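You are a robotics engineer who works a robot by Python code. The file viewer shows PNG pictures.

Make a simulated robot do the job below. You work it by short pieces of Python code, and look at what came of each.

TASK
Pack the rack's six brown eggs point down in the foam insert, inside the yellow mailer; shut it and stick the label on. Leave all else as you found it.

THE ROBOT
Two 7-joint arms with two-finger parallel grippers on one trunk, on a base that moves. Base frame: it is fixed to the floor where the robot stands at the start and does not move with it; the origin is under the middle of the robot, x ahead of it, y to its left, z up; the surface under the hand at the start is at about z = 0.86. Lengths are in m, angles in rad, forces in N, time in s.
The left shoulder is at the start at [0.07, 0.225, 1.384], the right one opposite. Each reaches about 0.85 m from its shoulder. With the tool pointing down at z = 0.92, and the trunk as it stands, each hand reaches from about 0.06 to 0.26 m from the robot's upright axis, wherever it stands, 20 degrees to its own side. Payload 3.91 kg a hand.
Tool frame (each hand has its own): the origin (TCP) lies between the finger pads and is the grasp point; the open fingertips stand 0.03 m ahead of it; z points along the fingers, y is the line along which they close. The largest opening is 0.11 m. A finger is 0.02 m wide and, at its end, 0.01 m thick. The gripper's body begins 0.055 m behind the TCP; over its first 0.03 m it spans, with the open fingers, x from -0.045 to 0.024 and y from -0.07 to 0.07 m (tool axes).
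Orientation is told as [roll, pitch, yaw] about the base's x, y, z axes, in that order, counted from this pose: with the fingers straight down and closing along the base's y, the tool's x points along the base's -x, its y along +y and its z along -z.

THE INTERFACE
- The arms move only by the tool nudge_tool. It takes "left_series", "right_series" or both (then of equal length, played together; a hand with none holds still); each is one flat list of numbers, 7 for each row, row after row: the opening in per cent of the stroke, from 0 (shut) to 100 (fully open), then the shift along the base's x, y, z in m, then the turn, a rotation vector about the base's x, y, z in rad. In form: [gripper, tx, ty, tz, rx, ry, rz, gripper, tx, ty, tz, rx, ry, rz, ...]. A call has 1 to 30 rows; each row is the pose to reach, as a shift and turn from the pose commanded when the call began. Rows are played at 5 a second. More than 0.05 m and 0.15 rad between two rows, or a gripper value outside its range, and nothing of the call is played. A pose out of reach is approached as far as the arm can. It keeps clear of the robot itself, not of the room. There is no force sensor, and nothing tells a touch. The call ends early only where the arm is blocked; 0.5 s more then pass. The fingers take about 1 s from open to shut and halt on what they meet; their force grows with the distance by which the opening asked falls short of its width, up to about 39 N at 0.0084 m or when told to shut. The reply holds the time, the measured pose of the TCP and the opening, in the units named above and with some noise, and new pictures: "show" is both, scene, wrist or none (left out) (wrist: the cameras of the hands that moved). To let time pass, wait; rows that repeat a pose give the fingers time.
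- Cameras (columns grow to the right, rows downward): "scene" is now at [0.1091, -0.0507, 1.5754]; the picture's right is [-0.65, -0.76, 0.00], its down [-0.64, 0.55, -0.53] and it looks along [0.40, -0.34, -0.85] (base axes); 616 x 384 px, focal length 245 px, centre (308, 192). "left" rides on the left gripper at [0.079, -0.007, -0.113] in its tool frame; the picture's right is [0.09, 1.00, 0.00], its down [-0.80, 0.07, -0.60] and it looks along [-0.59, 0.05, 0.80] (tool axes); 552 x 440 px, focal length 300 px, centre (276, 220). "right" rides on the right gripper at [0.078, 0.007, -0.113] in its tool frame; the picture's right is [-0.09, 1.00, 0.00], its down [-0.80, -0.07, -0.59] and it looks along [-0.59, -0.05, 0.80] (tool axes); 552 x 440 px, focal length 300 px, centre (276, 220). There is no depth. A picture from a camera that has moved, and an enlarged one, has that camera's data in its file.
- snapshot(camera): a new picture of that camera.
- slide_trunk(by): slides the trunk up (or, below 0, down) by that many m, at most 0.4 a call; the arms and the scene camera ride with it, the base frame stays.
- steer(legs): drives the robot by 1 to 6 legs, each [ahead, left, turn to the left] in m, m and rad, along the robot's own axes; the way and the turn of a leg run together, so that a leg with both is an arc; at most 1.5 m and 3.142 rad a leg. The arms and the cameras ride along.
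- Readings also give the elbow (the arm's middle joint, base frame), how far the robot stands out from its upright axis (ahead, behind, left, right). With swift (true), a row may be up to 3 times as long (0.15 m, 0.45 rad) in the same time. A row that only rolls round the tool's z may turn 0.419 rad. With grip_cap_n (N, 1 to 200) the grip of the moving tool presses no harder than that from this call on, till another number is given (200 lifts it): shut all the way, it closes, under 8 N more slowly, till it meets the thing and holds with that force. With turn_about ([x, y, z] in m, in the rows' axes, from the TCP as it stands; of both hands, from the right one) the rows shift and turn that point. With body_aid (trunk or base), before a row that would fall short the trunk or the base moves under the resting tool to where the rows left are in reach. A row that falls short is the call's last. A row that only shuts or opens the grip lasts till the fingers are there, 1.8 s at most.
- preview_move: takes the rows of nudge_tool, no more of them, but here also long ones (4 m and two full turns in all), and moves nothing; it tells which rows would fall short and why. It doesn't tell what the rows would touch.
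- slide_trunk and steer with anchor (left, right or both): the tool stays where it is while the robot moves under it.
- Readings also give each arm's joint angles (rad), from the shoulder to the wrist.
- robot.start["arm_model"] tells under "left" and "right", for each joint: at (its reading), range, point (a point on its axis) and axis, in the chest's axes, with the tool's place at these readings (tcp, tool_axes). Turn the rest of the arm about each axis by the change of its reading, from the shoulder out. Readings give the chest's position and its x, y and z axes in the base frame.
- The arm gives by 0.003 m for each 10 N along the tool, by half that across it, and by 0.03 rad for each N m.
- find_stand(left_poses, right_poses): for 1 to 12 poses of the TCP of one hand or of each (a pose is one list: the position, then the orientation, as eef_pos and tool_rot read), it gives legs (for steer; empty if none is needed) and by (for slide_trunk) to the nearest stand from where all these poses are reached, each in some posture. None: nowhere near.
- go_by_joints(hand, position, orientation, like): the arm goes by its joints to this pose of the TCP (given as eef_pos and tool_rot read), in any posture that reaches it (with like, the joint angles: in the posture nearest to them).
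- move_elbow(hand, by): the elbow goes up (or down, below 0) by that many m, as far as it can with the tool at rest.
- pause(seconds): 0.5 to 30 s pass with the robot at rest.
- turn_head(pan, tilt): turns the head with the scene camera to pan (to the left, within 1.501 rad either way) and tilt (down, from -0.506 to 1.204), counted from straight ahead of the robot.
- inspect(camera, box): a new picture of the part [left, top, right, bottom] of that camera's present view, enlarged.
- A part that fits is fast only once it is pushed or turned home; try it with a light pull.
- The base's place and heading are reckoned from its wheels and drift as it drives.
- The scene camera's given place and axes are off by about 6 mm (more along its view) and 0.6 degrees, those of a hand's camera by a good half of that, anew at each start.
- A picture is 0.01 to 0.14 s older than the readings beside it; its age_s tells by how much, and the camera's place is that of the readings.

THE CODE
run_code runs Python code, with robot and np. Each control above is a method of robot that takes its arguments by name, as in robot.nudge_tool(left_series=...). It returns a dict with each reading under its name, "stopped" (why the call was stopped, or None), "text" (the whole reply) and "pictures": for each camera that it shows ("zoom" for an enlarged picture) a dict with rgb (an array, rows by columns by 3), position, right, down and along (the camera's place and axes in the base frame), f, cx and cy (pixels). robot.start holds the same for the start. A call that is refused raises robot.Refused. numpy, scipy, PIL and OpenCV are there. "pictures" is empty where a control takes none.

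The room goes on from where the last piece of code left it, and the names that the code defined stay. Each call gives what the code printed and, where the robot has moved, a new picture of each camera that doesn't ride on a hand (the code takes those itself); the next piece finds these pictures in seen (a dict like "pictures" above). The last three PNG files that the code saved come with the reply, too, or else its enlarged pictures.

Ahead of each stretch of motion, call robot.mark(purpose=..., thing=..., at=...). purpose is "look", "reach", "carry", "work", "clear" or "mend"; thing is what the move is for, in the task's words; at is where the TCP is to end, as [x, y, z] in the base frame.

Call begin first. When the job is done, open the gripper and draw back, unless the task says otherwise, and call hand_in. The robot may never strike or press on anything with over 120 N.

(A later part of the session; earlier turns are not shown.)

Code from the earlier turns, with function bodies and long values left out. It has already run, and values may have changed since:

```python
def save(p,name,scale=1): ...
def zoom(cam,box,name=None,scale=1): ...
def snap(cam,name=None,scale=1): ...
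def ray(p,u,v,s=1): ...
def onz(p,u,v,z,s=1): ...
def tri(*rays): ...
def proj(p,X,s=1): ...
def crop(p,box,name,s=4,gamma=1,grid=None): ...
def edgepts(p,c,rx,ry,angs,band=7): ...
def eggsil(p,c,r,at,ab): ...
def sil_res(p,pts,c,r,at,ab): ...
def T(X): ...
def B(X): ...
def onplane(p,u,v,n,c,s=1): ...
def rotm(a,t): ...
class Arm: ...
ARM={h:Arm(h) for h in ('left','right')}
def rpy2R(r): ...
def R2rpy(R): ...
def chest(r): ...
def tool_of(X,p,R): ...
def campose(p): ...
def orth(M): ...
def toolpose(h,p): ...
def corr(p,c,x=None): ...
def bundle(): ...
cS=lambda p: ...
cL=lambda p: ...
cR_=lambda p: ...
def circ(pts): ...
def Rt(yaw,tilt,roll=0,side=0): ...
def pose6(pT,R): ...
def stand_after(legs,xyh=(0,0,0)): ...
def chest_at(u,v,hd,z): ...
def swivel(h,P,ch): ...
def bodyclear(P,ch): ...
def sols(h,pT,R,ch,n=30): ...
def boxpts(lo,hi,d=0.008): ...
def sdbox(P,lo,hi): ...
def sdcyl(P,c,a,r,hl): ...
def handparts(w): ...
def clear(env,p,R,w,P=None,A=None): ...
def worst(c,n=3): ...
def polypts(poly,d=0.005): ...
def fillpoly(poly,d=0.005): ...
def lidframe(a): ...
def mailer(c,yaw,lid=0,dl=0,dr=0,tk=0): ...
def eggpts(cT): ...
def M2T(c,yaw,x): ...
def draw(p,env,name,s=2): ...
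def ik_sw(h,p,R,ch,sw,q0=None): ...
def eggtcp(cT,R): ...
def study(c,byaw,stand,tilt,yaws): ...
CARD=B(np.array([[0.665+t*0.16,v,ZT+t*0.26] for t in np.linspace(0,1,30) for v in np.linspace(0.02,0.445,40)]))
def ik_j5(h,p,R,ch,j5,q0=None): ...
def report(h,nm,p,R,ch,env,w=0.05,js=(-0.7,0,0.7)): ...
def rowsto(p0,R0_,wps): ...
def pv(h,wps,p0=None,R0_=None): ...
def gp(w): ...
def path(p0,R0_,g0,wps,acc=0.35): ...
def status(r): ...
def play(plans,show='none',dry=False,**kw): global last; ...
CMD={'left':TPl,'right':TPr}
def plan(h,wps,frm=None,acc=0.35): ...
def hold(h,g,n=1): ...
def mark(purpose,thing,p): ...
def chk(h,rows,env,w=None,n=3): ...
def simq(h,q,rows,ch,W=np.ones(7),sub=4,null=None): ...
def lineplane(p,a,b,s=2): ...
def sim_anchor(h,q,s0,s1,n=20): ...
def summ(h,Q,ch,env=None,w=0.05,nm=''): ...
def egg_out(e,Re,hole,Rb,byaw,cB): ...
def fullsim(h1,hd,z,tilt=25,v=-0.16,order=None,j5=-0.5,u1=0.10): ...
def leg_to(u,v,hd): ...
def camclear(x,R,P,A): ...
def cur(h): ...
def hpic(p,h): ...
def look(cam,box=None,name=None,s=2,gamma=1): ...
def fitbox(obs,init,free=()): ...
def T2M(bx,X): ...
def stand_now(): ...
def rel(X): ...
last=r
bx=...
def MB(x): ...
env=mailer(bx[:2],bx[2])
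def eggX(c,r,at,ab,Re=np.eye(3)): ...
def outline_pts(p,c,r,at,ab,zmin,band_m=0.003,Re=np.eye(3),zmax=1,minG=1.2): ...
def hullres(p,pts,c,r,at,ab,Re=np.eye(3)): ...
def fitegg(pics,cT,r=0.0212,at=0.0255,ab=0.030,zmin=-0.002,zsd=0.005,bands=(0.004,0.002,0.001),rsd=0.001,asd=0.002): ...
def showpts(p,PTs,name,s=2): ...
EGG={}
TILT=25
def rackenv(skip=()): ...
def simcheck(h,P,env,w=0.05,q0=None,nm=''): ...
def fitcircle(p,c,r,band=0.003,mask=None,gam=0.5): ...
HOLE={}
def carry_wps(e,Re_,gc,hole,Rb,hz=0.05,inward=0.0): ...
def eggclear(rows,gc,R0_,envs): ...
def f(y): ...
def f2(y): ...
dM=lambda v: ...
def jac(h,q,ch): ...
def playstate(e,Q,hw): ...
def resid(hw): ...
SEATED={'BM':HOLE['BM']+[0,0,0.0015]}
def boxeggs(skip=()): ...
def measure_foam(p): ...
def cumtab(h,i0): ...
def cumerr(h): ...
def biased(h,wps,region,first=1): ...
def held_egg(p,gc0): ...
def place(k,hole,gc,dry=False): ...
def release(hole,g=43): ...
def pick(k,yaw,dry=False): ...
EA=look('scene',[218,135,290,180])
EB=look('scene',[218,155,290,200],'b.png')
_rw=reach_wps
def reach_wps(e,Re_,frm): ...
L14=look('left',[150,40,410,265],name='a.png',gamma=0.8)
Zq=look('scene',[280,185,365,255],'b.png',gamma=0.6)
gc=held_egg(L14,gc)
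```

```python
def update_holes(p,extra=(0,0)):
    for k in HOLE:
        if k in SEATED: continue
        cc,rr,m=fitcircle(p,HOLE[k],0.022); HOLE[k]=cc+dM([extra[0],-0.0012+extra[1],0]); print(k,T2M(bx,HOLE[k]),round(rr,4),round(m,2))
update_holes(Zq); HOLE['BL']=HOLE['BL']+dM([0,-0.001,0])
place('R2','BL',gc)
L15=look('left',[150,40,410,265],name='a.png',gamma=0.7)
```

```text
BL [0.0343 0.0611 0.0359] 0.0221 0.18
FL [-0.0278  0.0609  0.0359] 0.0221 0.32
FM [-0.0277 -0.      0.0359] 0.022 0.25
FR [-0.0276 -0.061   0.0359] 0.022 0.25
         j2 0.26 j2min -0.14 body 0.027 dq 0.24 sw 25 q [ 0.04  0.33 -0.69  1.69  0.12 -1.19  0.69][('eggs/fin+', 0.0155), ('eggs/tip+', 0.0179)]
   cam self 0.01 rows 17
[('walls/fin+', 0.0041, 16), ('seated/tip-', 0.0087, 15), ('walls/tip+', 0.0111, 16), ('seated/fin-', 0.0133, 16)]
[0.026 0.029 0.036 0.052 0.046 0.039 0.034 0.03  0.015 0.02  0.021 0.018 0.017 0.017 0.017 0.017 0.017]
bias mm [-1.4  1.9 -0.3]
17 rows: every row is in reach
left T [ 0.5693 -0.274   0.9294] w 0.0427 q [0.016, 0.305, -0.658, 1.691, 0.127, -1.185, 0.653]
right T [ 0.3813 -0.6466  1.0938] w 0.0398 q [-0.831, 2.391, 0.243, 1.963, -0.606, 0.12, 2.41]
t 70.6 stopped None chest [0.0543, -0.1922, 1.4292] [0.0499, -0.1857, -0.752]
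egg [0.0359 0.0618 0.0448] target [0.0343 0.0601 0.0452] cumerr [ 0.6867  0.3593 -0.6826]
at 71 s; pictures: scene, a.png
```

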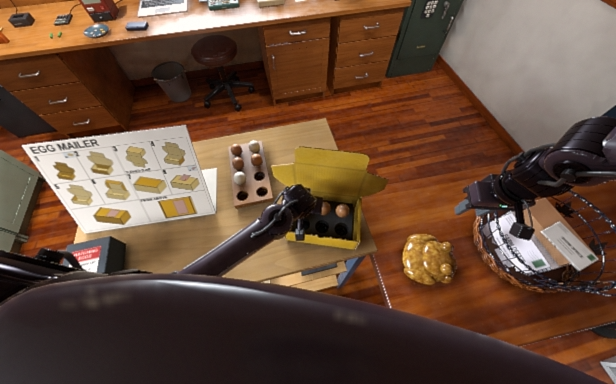

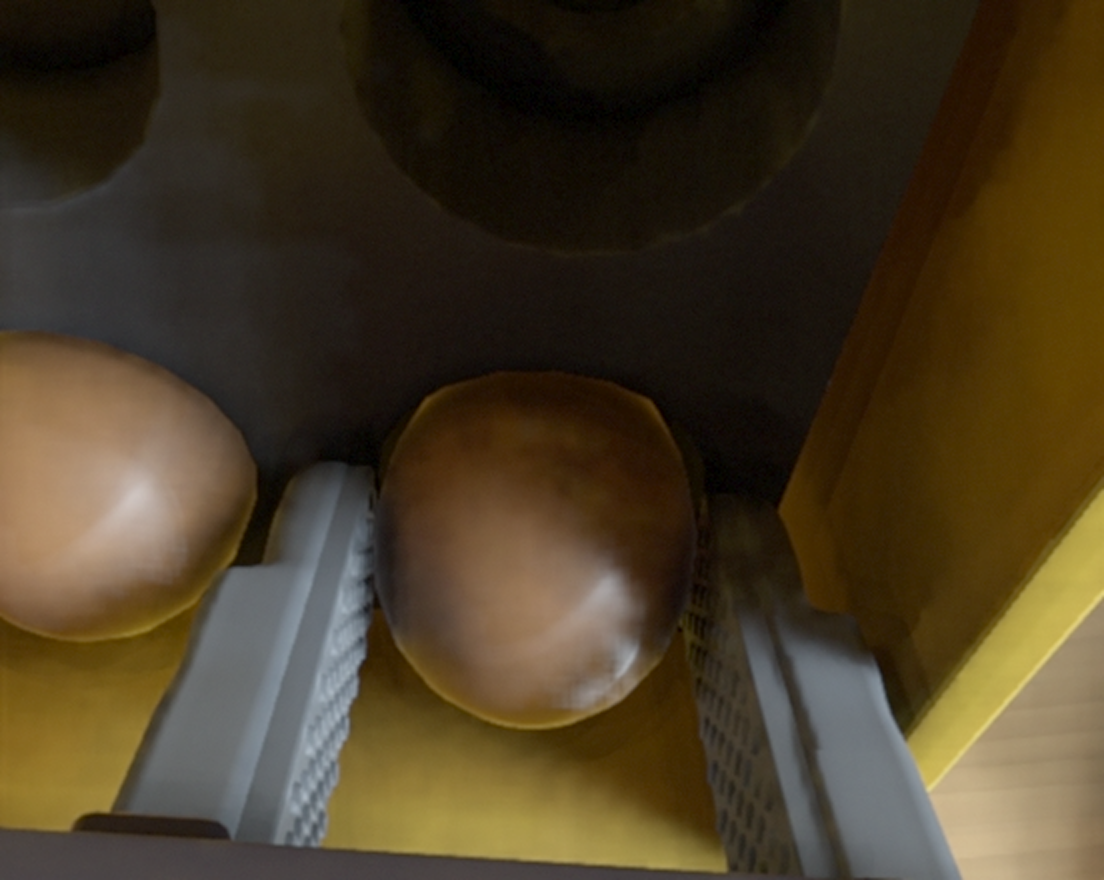

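```python
EEXP={'box':B([0.0,0.0002,-0.0006]),'rack':B([-0.002,0,0])}
def release(hole,g=42.7,shift=0.0):
    p,R=CMD['left']; p2=p+dM([0,shift,0]); mark('clear','brown egg',p2)
    r=play({'left':(p,R,[(g,p,R)] if shift==0 else [(g,p2,R),(g,p2,R)])}); SEATED[hole]=HOLE[hole]+[0,0,0.0015]
    print('cumerr',T(cumerr('left'))*1000)
release('BL',shift=-0.0015)
L16=look('left',[150,40,410,265],name='a.png',gamma=0.7)
EA=look('scene',[218,135,290,180])
for k in ('R3','L3','L4'):
    x,PT,m=fitegg([EA],EGG[k][:3],zsd=0.0001,rsd=0.0002,asd=0.0003); print(k,x,EGG[k][:3],round(m,2)); EGG[k][:3]=(EGG[k][:3]+x[:3])/2
pick('R3',-38,dry=True)
```

```text
left T [ 0.5669 -0.2759  0.9289] w 0.0504 q [0.024, 0.311, -0.677, 1.688, 0.143, -1.187, 0.656]
right T [ 0.3813 -0.6465  1.0938] w 0.0398 q [-0.831, 2.391, 0.243, 1.962, -0.606, 0.12, 2.41]
t 72.1 stopped None chest [0.0542, -0.1921, 1.4292] [0.0499, -0.1857, -0.752]
cumerr [-1.1783 -0.183  -1.1826]
R3 [ 0.807  -0.1441  0.895   0.0213  0.0255] [ 0.807  -0.1441  0.895 ] 0.12
L3 [ 0.8073 -0.076   0.895   0.0212  0.0255] [ 0.8073 -0.076   0.895 ] 0.11
L4 [ 0.8734 -0.0761  0.895   0.0212  0.0255] [ 0.8734 -0.0761  0.895 ] 0.11
         j2 0.33 j2min -0.07 body 0.049 dq 0.24 sw 4 q [ 0.37  0.15  0.24  1.05 -0.47 -0.99 -0.03][('eggs/fin+', 0.0073), ('eggs/tip+', 0.0102)]
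   cam self 0.012 rows 15
[('seated/tip+', 0.0029, 0), ('walls/fin+', 0.0042, 0), ('rack/tip-', 0.0044, 14), ('rack/tip+', 0.0046, 14), ('own/tip-', 0.0064, 14)]
bias mm [ 0.8 -0.2 -1.2]
15 rows: every row is in reach
at 72 s; pictures: scene, a.png
```

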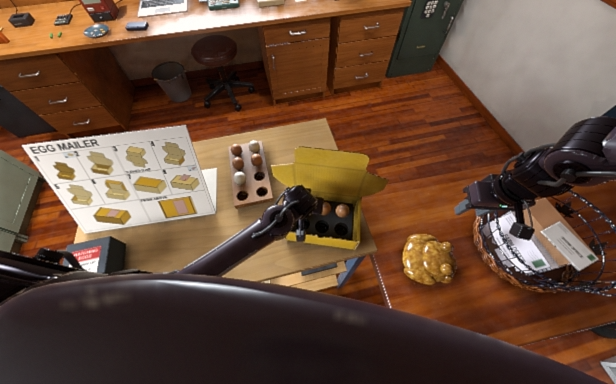

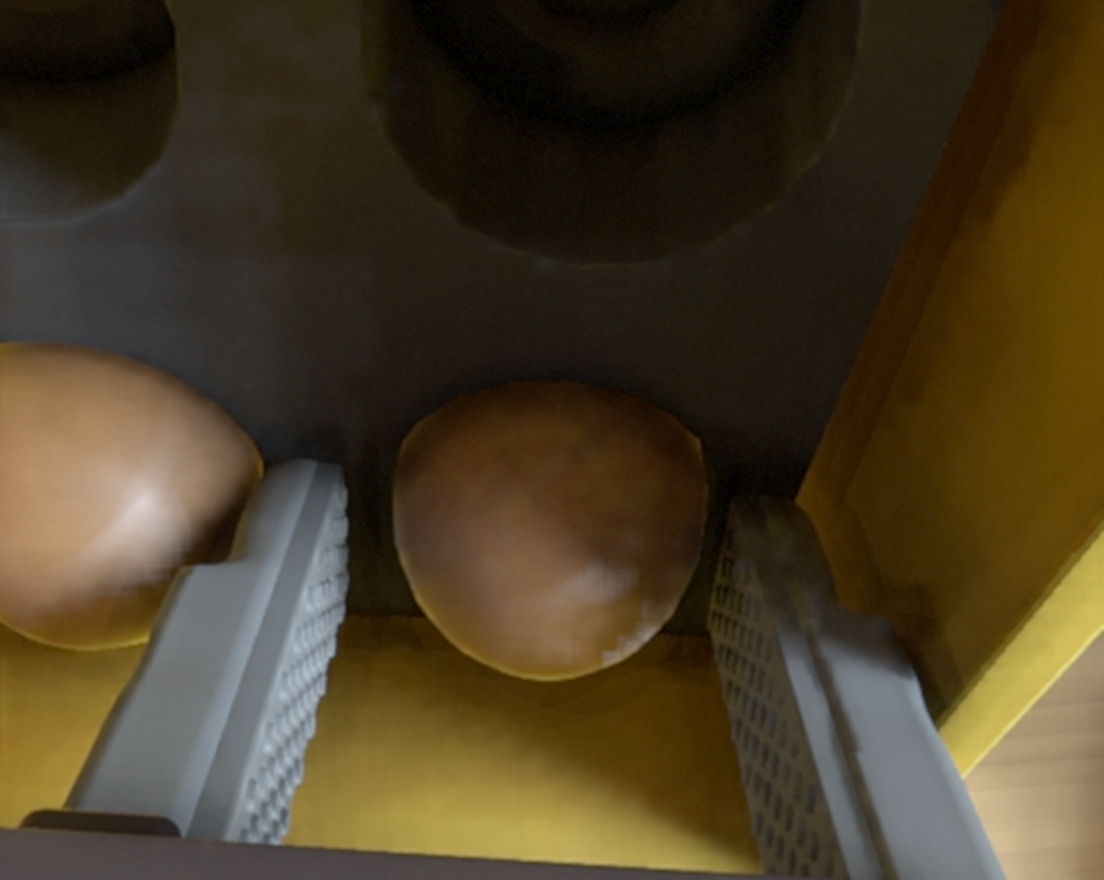

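```python
gc=pick('R3',-38)
L17=look('left',[150,40,410,265],name='a.png',gamma=0.8); Zq=look('scene',[280,185,365,255],'b.png',gamma=0.6)
update_holes(Zq); gc=held_egg(L17,gc); print(gc)
```

```text
j2 0.33 j2min -0.07 body 0.049 dq 0.24 sw 4 q [ 0.37  0.15  0.24  1.05 -0.47 -0.99 -0.03][('eggs/fin+', 0.0073), ('eggs/tip+', 0.0102)]
   cam self 0.012 rows 15
[('seated/tip+', 0.0029, 0), ('walls/fin+', 0.0042, 0), ('rack/tip-', 0.0044, 14), ('rack/tip+', 0.0046, 14), ('own/tip-', 0.0064, 14)]
bias mm [ 0.8 -0.2 -1.2]
15 rows: every row is in reach
left T [ 0.8018 -0.139   0.9173] w 0.0426 q [0.365, 0.166, 0.223, 1.049, -0.501, -0.981, 0.009]
right T [ 0.3815 -0.6461  1.0939] w 0.0398 q [-0.827, 2.389, 0.241, 1.967, -0.606, 0.119, 2.41]
t 78.0 stopped None chest [0.0562, -0.1904, 1.4298] [0.0499, -0.1857, -0.752]
gc [ 0.0029 -0.0008  0.0233] cumerr [-1.5518  0.6776 -1.3842]
FL [-0.0277  0.0613  0.0359] 0.0221 0.25
FM [-0.0277  0.0003  0.0359] 0.022 0.27
FR [-0.0275 -0.0608  0.0359] 0.022 0.26
[0.0037 0.0002 0.0254]
at 78 s; pictures: scene, a.png, b.png
```

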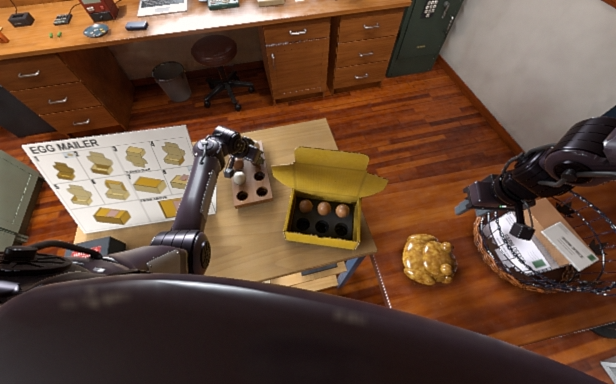

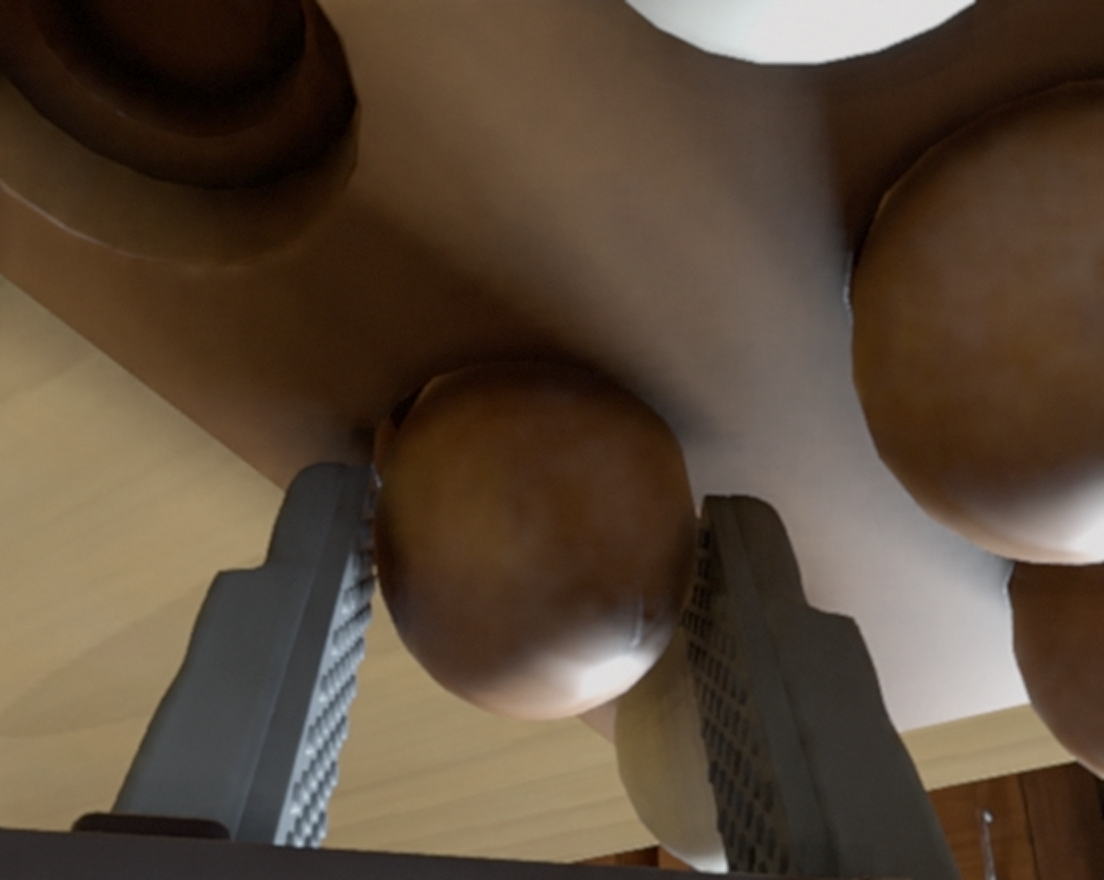

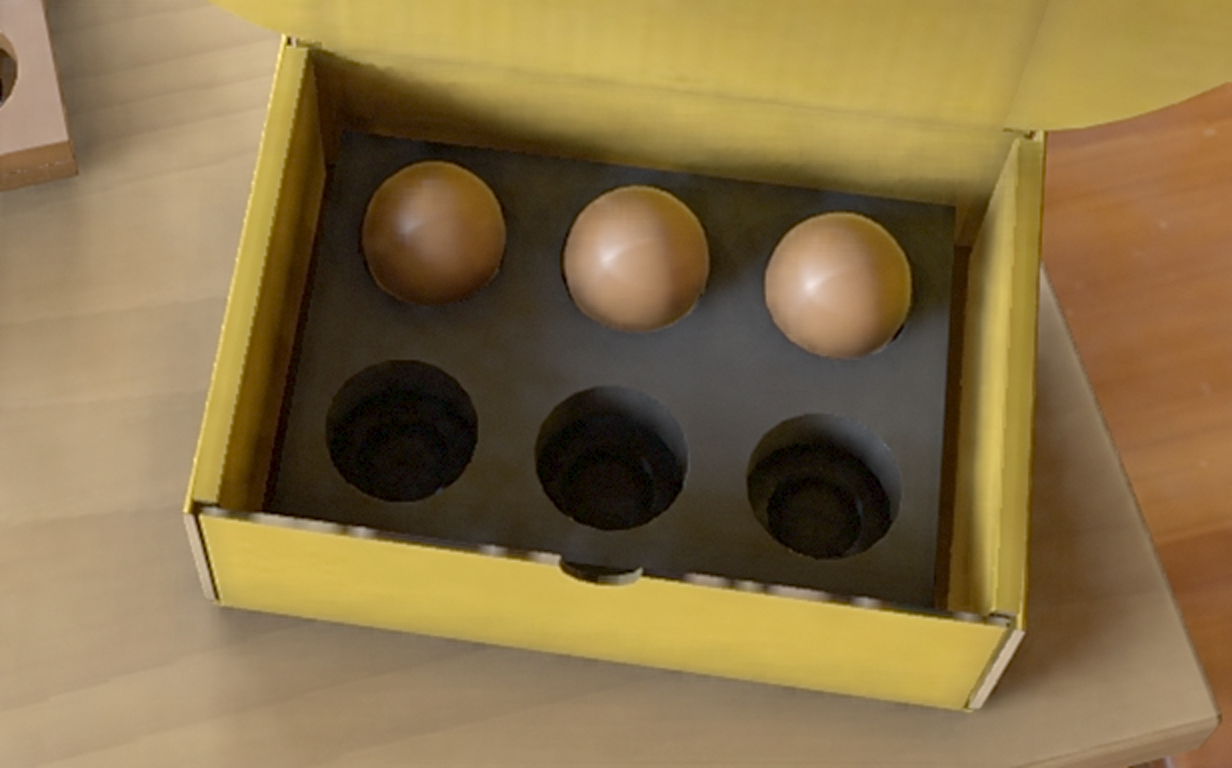

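```python
place('R3','FR',gc,dry=True)
```

```text
j2 0.31 j2min -0.09 body 0.041 dq 0.26 sw 34 q [ 0.31  0.27 -1.21  1.61  0.16 -1.33  1.12][('eggs/fin+', 0.0151), ('eggs/tip+', 0.0169)]
   cam self 0.009 rows 22
[('walls/fin-', 0.0033, 21), ('walls/tip-', 0.0103, 21), ('rack/tip+', 0.0151, 0), ('rack/tip-', 0.0151, 0)]
[0.024 0.028 0.037 0.051 0.048 0.058 0.044 0.045 0.056 0.035 0.017 0.027 0.033 0.034 0.033 0.029 0.025 0.023 0.023 0.022 0.021 0.02 ]
bias mm [-1.6  0.5 -0.8]
22 rows: every row is in reach
at 78 s; pictures: scene
```

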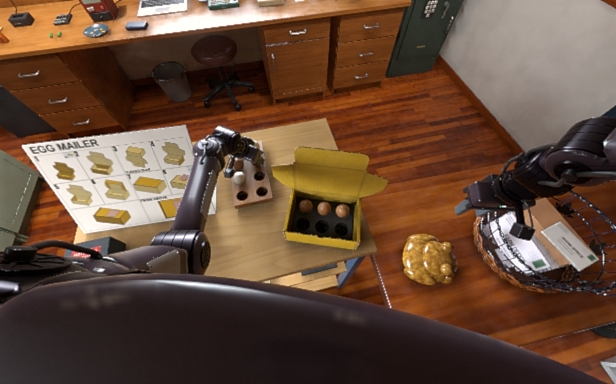

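```python
place('R3','FR',gc)
L18=look('left',[150,40,410,265],name='a.png',gamma=0.7)
```

```text
j2 0.31 j2min -0.09 body 0.041 dq 0.26 sw 34 q [ 0.31  0.27 -1.21  1.61  0.16 -1.33  1.12][('eggs/fin+', 0.0151), ('eggs/tip+', 0.0169)]
   cam self 0.009 rows 22
[('walls/fin-', 0.0033, 21), ('walls/tip-', 0.0103, 21), ('rack/tip+', 0.0151, 0), ('rack/tip-', 0.0151, 0)]
[0.024 0.028 0.037 0.051 0.048 0.058 0.044 0.045 0.056 0.035 0.017 0.027 0.033 0.034 0.033 0.029 0.025 0.023 0.023 0.022 0.021 0.02 ]
bias mm [-1.6  0.5 -0.8]
22 rows: every row is in reach
left T [ 0.4657 -0.3641  0.9296] w 0.0425 q [0.295, 0.258, -1.197, 1.604, 0.206, -1.328, 1.068]
right T [ 0.3812 -0.6466  1.0937] w 0.0398 q [-0.829, 2.391, 0.244, 1.963, -0.606, 0.12, 2.412]
t 82.7 stopped None chest [0.0545, -0.1911, 1.4286] [0.0499, -0.1857, -0.752]
egg [-0.0281 -0.0602  0.0447] target [-0.0275 -0.0608  0.045 ] cumerr [-0.2641  0.9047 -0.8034]
at 83 s; pictures: scene, a.png
```

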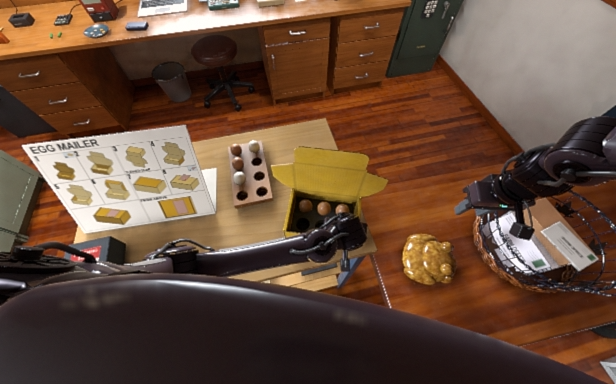

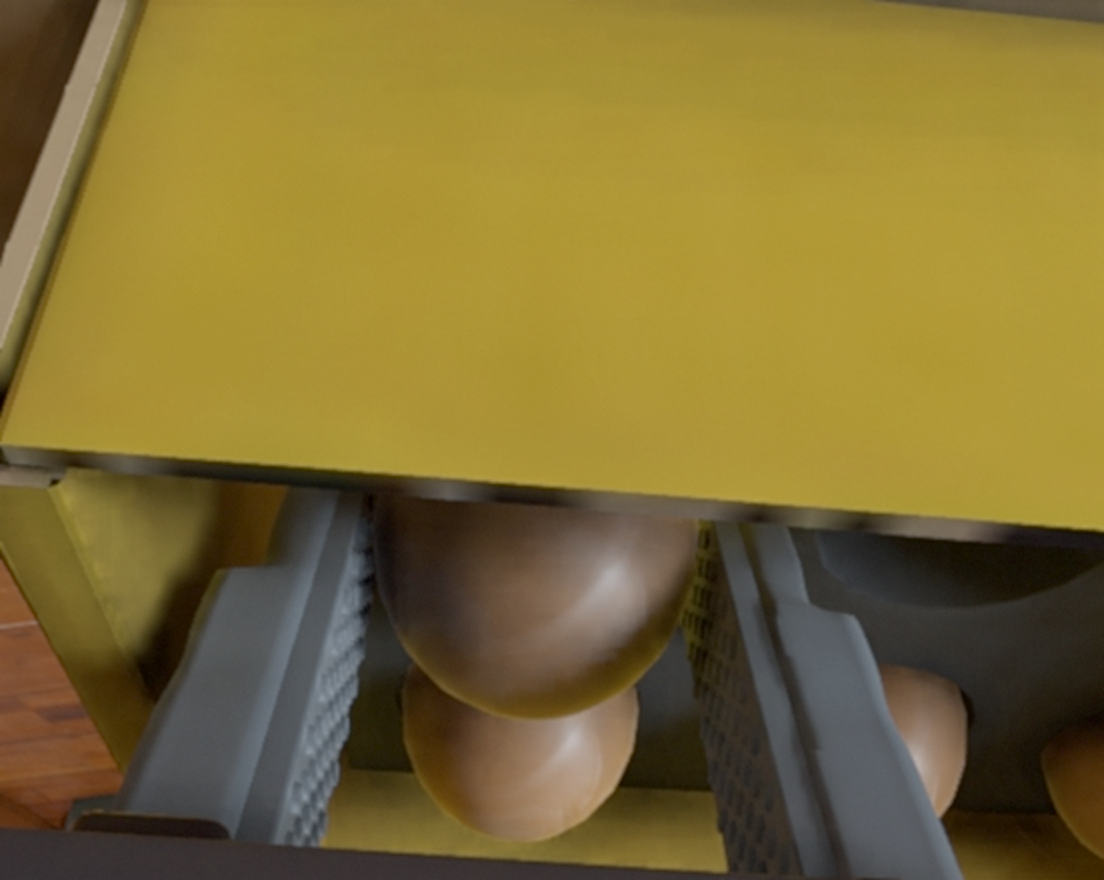

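```python
release('FR')
L19=look('left',[150,40,410,265],name='a.png',gamma=0.7)
EA=look('scene',[218,135,290,180])
for k in ('L3','L4'):
    x,PT,m=fitegg([EA],EGG[k][:3],zsd=0.0001,rsd=0.0002,asd=0.0003); print(k,x,EGG[k][:3],round(m,2)); EGG[k][:3]=(EGG[k][:3]+x[:3])/2
pick('L3',-8,dry=True)
```

```text
left T [ 0.4659 -0.3642  0.9298] w 0.0462 q [0.288, 0.257, -1.185, 1.606, 0.199, -1.325, 1.063]
right T [ 0.3812 -0.6466  1.0937] w 0.0398 q [-0.829, 2.391, 0.244, 1.963, -0.606, 0.12, 2.412]
t 84.0 stopped None chest [0.0544, -0.191, 1.4286] [0.0499, -0.1857, -0.752]
cumerr [-0.0126  0.7754 -0.6034]
L3 [ 0.8076 -0.0756  0.895   0.0212  0.0255] [ 0.8073 -0.076   0.895 ] 0.11
L4 [ 0.8738 -0.0756  0.895   0.0212  0.0255] [ 0.8734 -0.0761  0.895 ] 0.1
         j4 0.41 j2min 0.12 body 0.056 dq 0.22 sw 17 q [ 0.25  0.26  0.1   1.19 -0.28 -1.01  0.46][('card/rail', 0.0273), ('eggs/fin-', 0.0336)]
   cam self 0.011 rows 19
[('walls/fin-', 0.002, 0), ('rack/tip+', 0.0044, 18), ('rack/tip-', 0.0045, 18), ('seated/tip-', 0.0049, 0), ('seated/tip+', 0.0056, 0)]
bias mm [ 2.   0.8 -0.6]
19 rows: every row is in reach
at 84 s; pictures: scene, a.png
```

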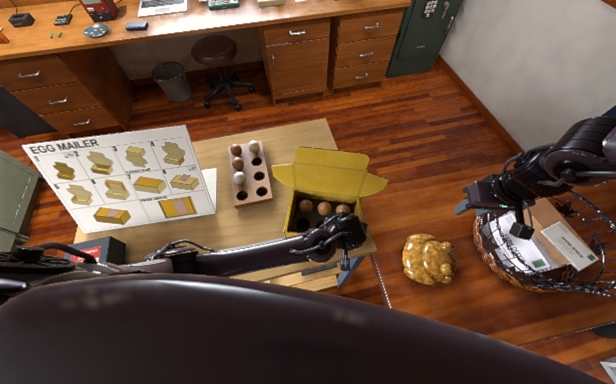

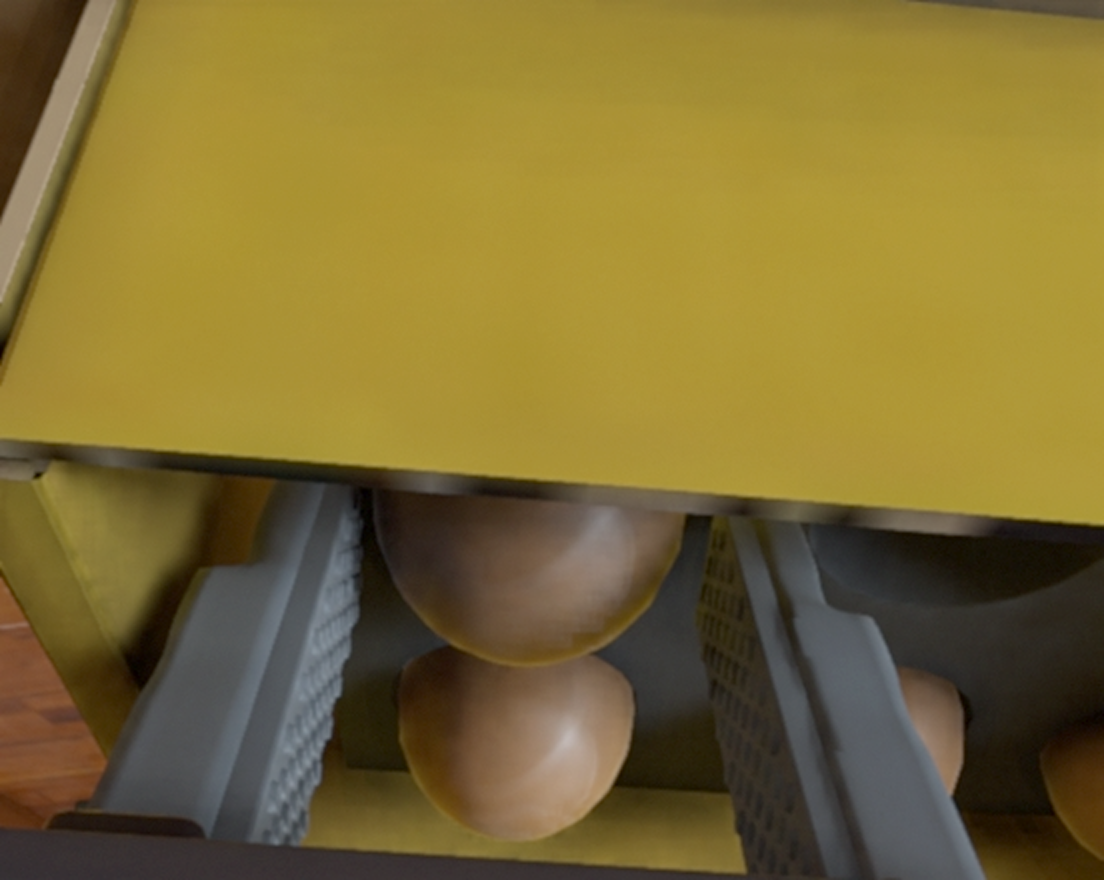

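```python
gc=pick('L3',-8)
L20=look('left',[150,40,410,265],name='a.png',gamma=0.8); Zq=look('scene',[280,185,365,255],'b.png',gamma=0.6)
update_holes(Zq); gc=held_egg(L20,gc); print(gc)
```

```text
j4 0.41 j2min 0.12 body 0.056 dq 0.22 sw 17 q [ 0.25  0.26  0.1   1.19 -0.28 -1.01  0.46][('card/rail', 0.0273), ('eggs/fin-', 0.0336)]
   cam self 0.011 rows 19
[('walls/fin-', 0.002, 0), ('rack/tip+', 0.0044, 18), ('rack/tip-', 0.0045, 18), ('seated/tip-', 0.0049, 0), ('seated/tip+', 0.0056, 0)]
bias mm [ 2.   0.8 -0.6]
19 rows: every row is in reach
left T [ 0.8002 -0.0748  0.9173] w 0.0421 q [0.241, 0.281, 0.07, 1.19, -0.293, -0.993, 0.51]
right T [ 0.3821 -0.6451  1.0943] w 0.0398 q [-0.827, 2.389, 0.243, 1.965, -0.606, 0.119, 2.41]
t 91.9 stopped None chest [0.056, -0.1899, 1.4301] [0.0499, -0.1857, -0.752]
gc [ 0.0029 -0.0001  0.0233] cumerr [-2.1919  0.0513 -1.3841]
FL [-0.0282  0.0599  0.0359] 0.0221 0.21
FM [-0.0279 -0.0011  0.0359] 0.022 0.22
[0.0031 0.0002 0.0246]
at 92 s; pictures: scene, a.png, b.png
```

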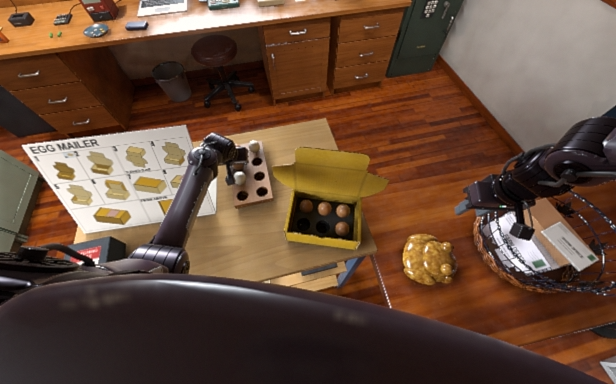

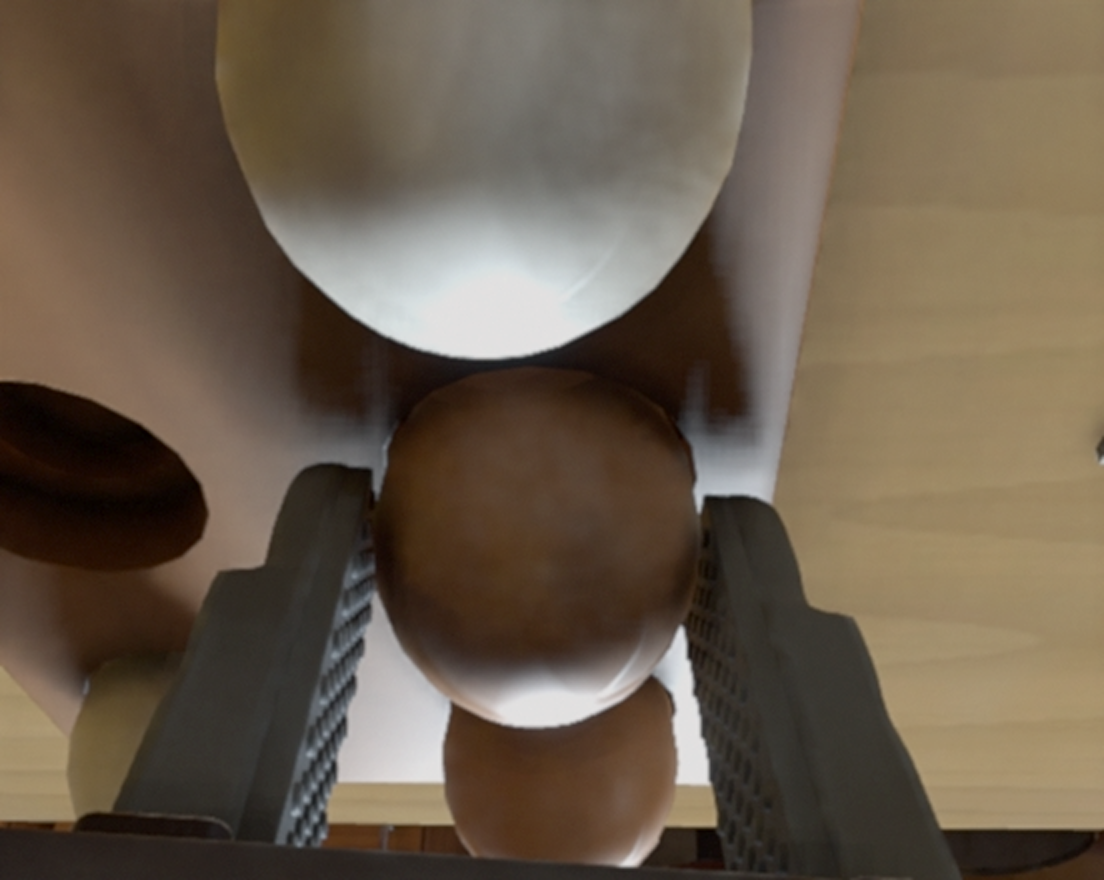

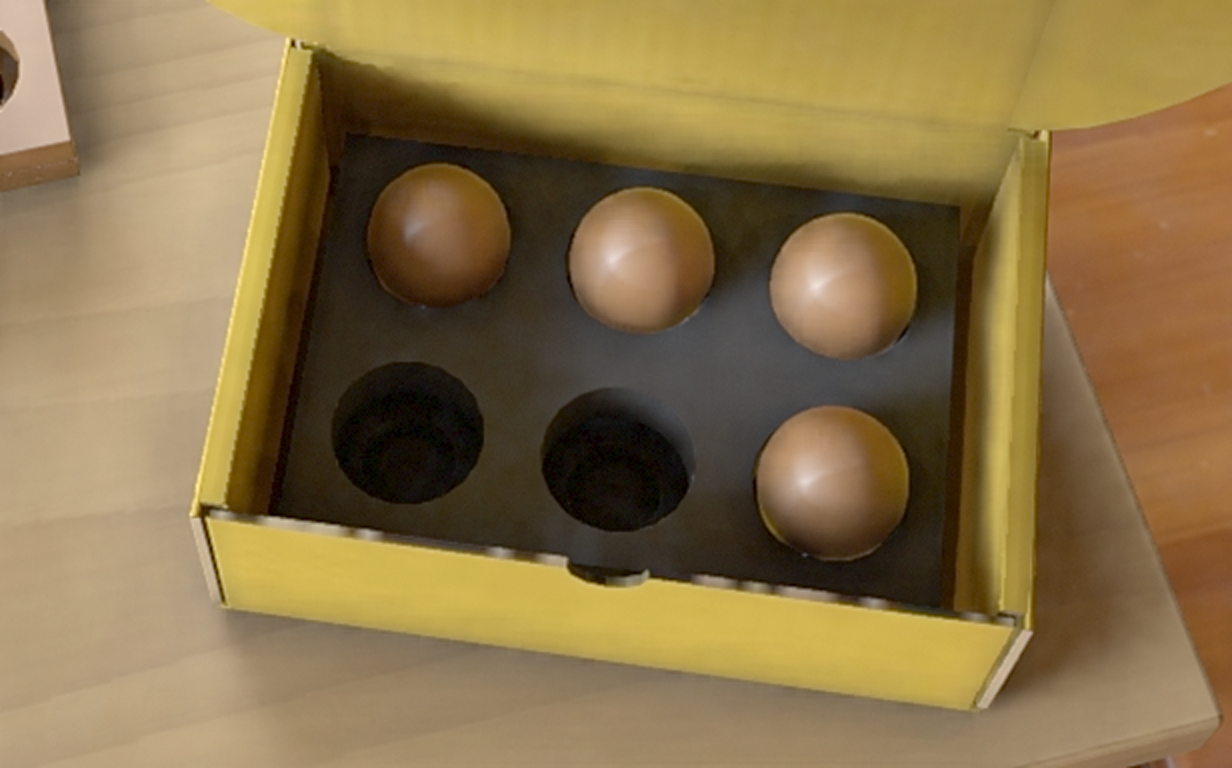

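```python
HOLE['FL']=HOLE['FL']+dM([0,-0.0012,0])
place('L3','FL',gc)
L21=look('left',[150,40,410,265],name='a.png',gamma=0.7)
```

```text
j4 0.36 j2min 0.12 body 0.084 dq 0.21 sw 40 q [ 0.07  0.54 -0.94  1.84  0.07 -1.22  1.03][('card/rail', 0.027), ('eggs/tip+', 0.0348)]
   cam self 0.012 rows 19
[('walls/fin+', 0.0057, 18), ('walls/tip+', 0.0127, 18), ('rack/tip+', 0.0159, 0), ('rack/tip-', 0.0159, 0)]
[0.025 0.029 0.034 0.027 0.027 0.049 0.079 0.081 0.073 0.045 0.019 0.016 0.026 0.025 0.023 0.023 0.023 0.021 0.021]
bias mm [-2.2 -0.1 -0.8]
19 rows: every row is in reach
left T [ 0.5088 -0.2526  0.9294] w 0.0421 q [0.07, 0.548, -0.93, 1.847, 0.04, -1.213, 1.051]
right T [ 0.3806 -0.6472  1.0938] w 0.0398 q [-0.831, 2.391, 0.243, 1.962, -0.606, 0.12, 2.41]
t 96.7 stopped None chest [0.0544, -0.1899, 1.4289] [0.0499, -0.1857, -0.752]
egg [-0.0294  0.0593  0.0455] target [-0.0282  0.0587  0.0459] cumerr [-0.8206  1.2438 -0.9719]
at 97 s; pictures: scene, a.png
```

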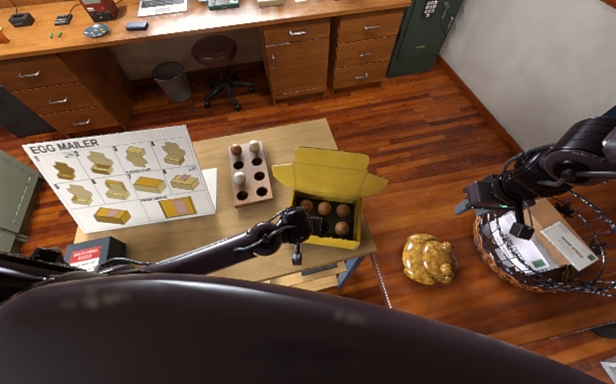

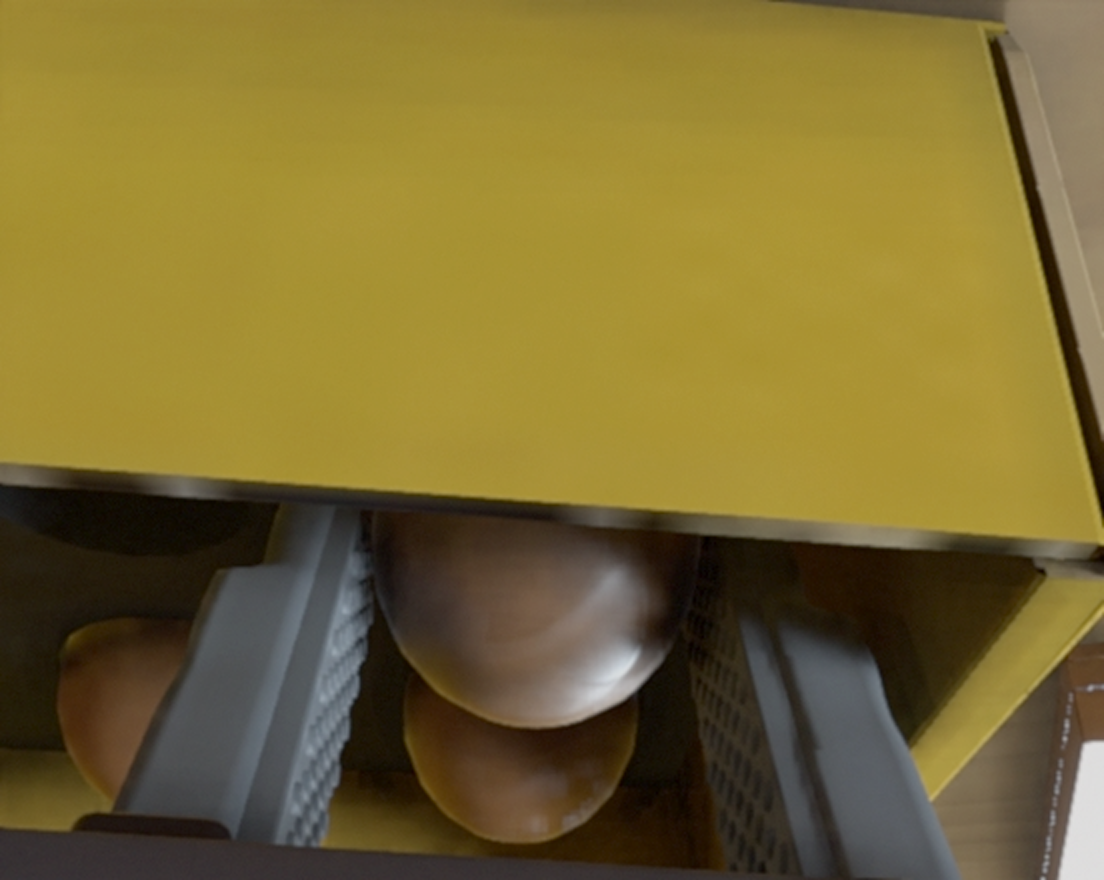

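```python
release('FL')
L22=look('left',[150,40,410,265],name='a.png',gamma=0.7)
EA=look('scene',[218,135,290,180])
for k in ('L4','R4'):
    x,PT,m=fitegg([EA],EGG[k][:3],zsd=0.0001,rsd=0.0002,asd=0.0003); print(k,x,EGG[k][:3],round(m,2)); EGG[k][:3]=(EGG[k][:3]+x[:3])/2
pick('L4',-4,dry=True)
```

```text
left T [ 0.5084 -0.2529  0.9295] w 0.0468 q [0.07, 0.543, -0.927, 1.845, 0.035, -1.22, 1.049]
right T [ 0.3805 -0.6471  1.0938] w 0.0398 q [-0.831, 2.391, 0.243, 1.962, -0.606, 0.12, 2.41]
t 98.3 stopped None chest [0.0544, -0.1898, 1.4289] [0.0499, -0.1857, -0.752]
cumerr [-1.1404  0.9311 -0.8719]
L4 [ 0.8737 -0.0756  0.895   0.0212  0.0255] [ 0.8736 -0.0759  0.895 ] 0.11
R4 [ 0.8736 -0.1437  0.895   0.0213  0.0255] [ 0.8732 -0.1441  0.895 ] 0.12
         j4 0.41 j2min 0.22 body 0.086 dq 0.20 sw 22 q [ 0.54  0.33 -0.05  0.79 -0.29 -0.89  0.58][('eggs/tip-', 0.0098), ('eggs/fin-', 0.0111)]
   cam self 0.016 rows 18
[('seated/tip+', 0.004, 0), ('rack/tip-', 0.0044, 17), ('walls/fin+', 0.0048, 0), ('rack/tip+', 0.0051, 17), ('own/tip-', 0.0063, 17)]
bias mm [ 0.9  0.9 -0.9]
18 rows: every row is in reach
at 98 s; pictures: scene, a.png
```

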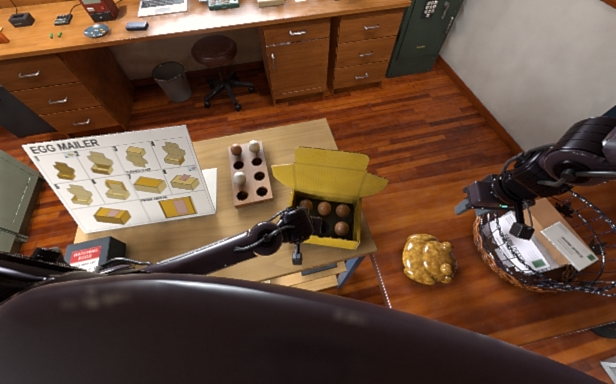

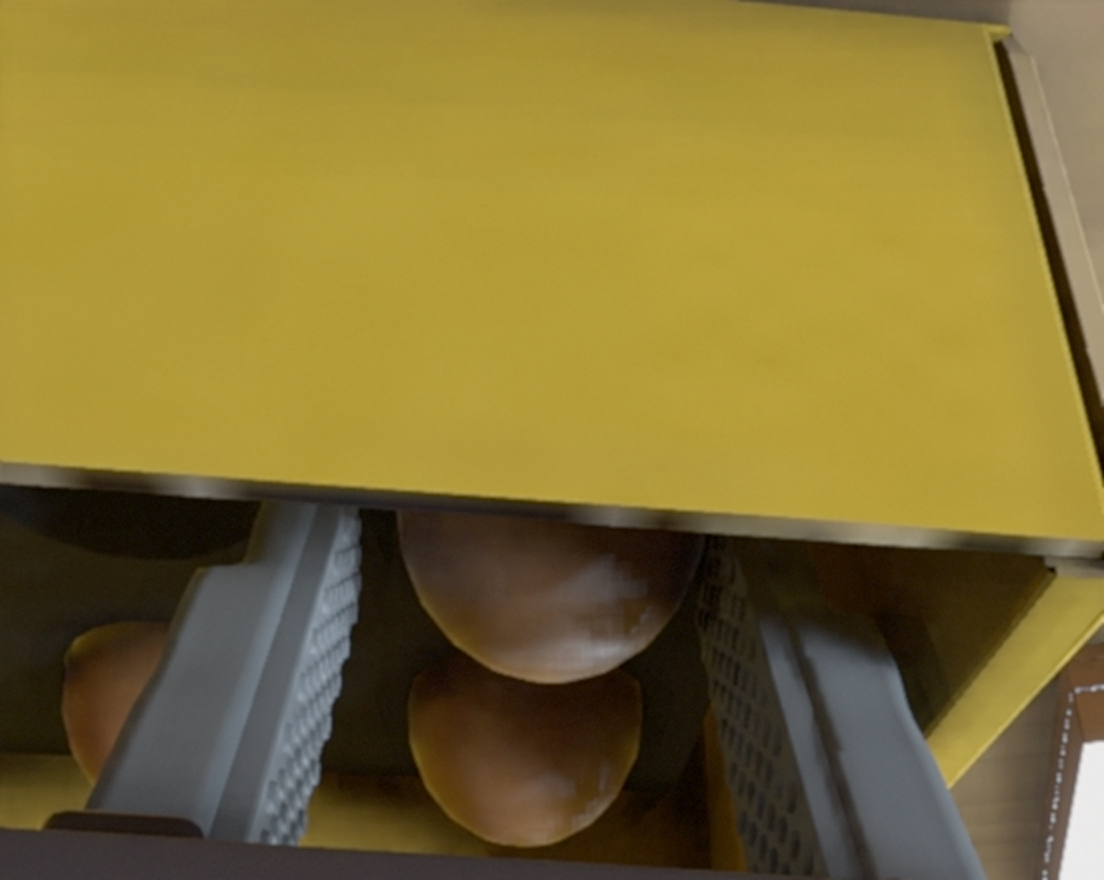

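```python
wp,pe=reach_wps(EGG['L4'][:3],Rt(-2,TILT),cur('left')); P=plan('left',wp)
Q=simcheck('left',P,{'card':CARD,'dustL':env['dustL']},0.055)
cl=min(min(clear({'card':CARD},*ARM['left'].fk(q,chest(last))[:2],0.055,*ARM['left'].fk(q,chest(last))[2:]).values()) for q in Q); print(cl)
if cl>0.02:
    gc=pick('L4',-2)
    L23=look('left',[150,40,410,265],name='a.png',gamma=0.8); Zq=look('scene',[280,185,365,255],'b.png',gamma=0.6)
    update_holes(Zq); gc=held_egg(L23,gc); print(gc)
```

```text
j4 0.41 j2min 0.23 body 0.086 dq 0.19 sw 22 q [ 0.54  0.33 -0.06  0.79 -0.27 -0.9   0.61][('card/j6', 0.0312), ('card/rail', 0.0329)]
   cam self 0.016 rows 18
0.031204528179410863
         j4 0.41 j2min 0.23 body 0.086 dq 0.19 sw 22 q [ 0.54  0.33 -0.06  0.79 -0.27 -0.9   0.61][('eggs/tip-', 0.0099), ('eggs/fin-', 0.0106)]
   cam self 0.016 rows 18
[('seated/tip+', 0.004, 0), ('rack/tip-', 0.0043, 17), ('rack/tip+', 0.0047, 17), ('walls/fin+', 0.0048, 0), ('own/tip-', 0.0064, 17)]
bias mm [ 0.9  0.9 -0.9]
18 rows: every row is in reach
left T [ 0.8667 -0.0755  0.918 ] w 0.0417 q [0.524, 0.33, -0.066, 0.813, -0.26, -0.897, 0.614]
right T [ 0.3816 -0.6459  1.0949] w 0.0398 q [-0.829, 2.389, 0.241, 1.965, -0.604, 0.117, 2.41]
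t 105.1 stopped None chest [0.0567, -0.1904, 1.4309] [0.0499, -0.1857, -0.752]
gc [ 0.0035 -0.      0.0238] cumerr [-1.784   0.0165 -0.6838]
FM [-0.0277 -0.0001  0.0359] 0.022 0.22
[0.0025 0.0002 0.0271]
at 105 s; pictures: scene, a.png, b.png
```

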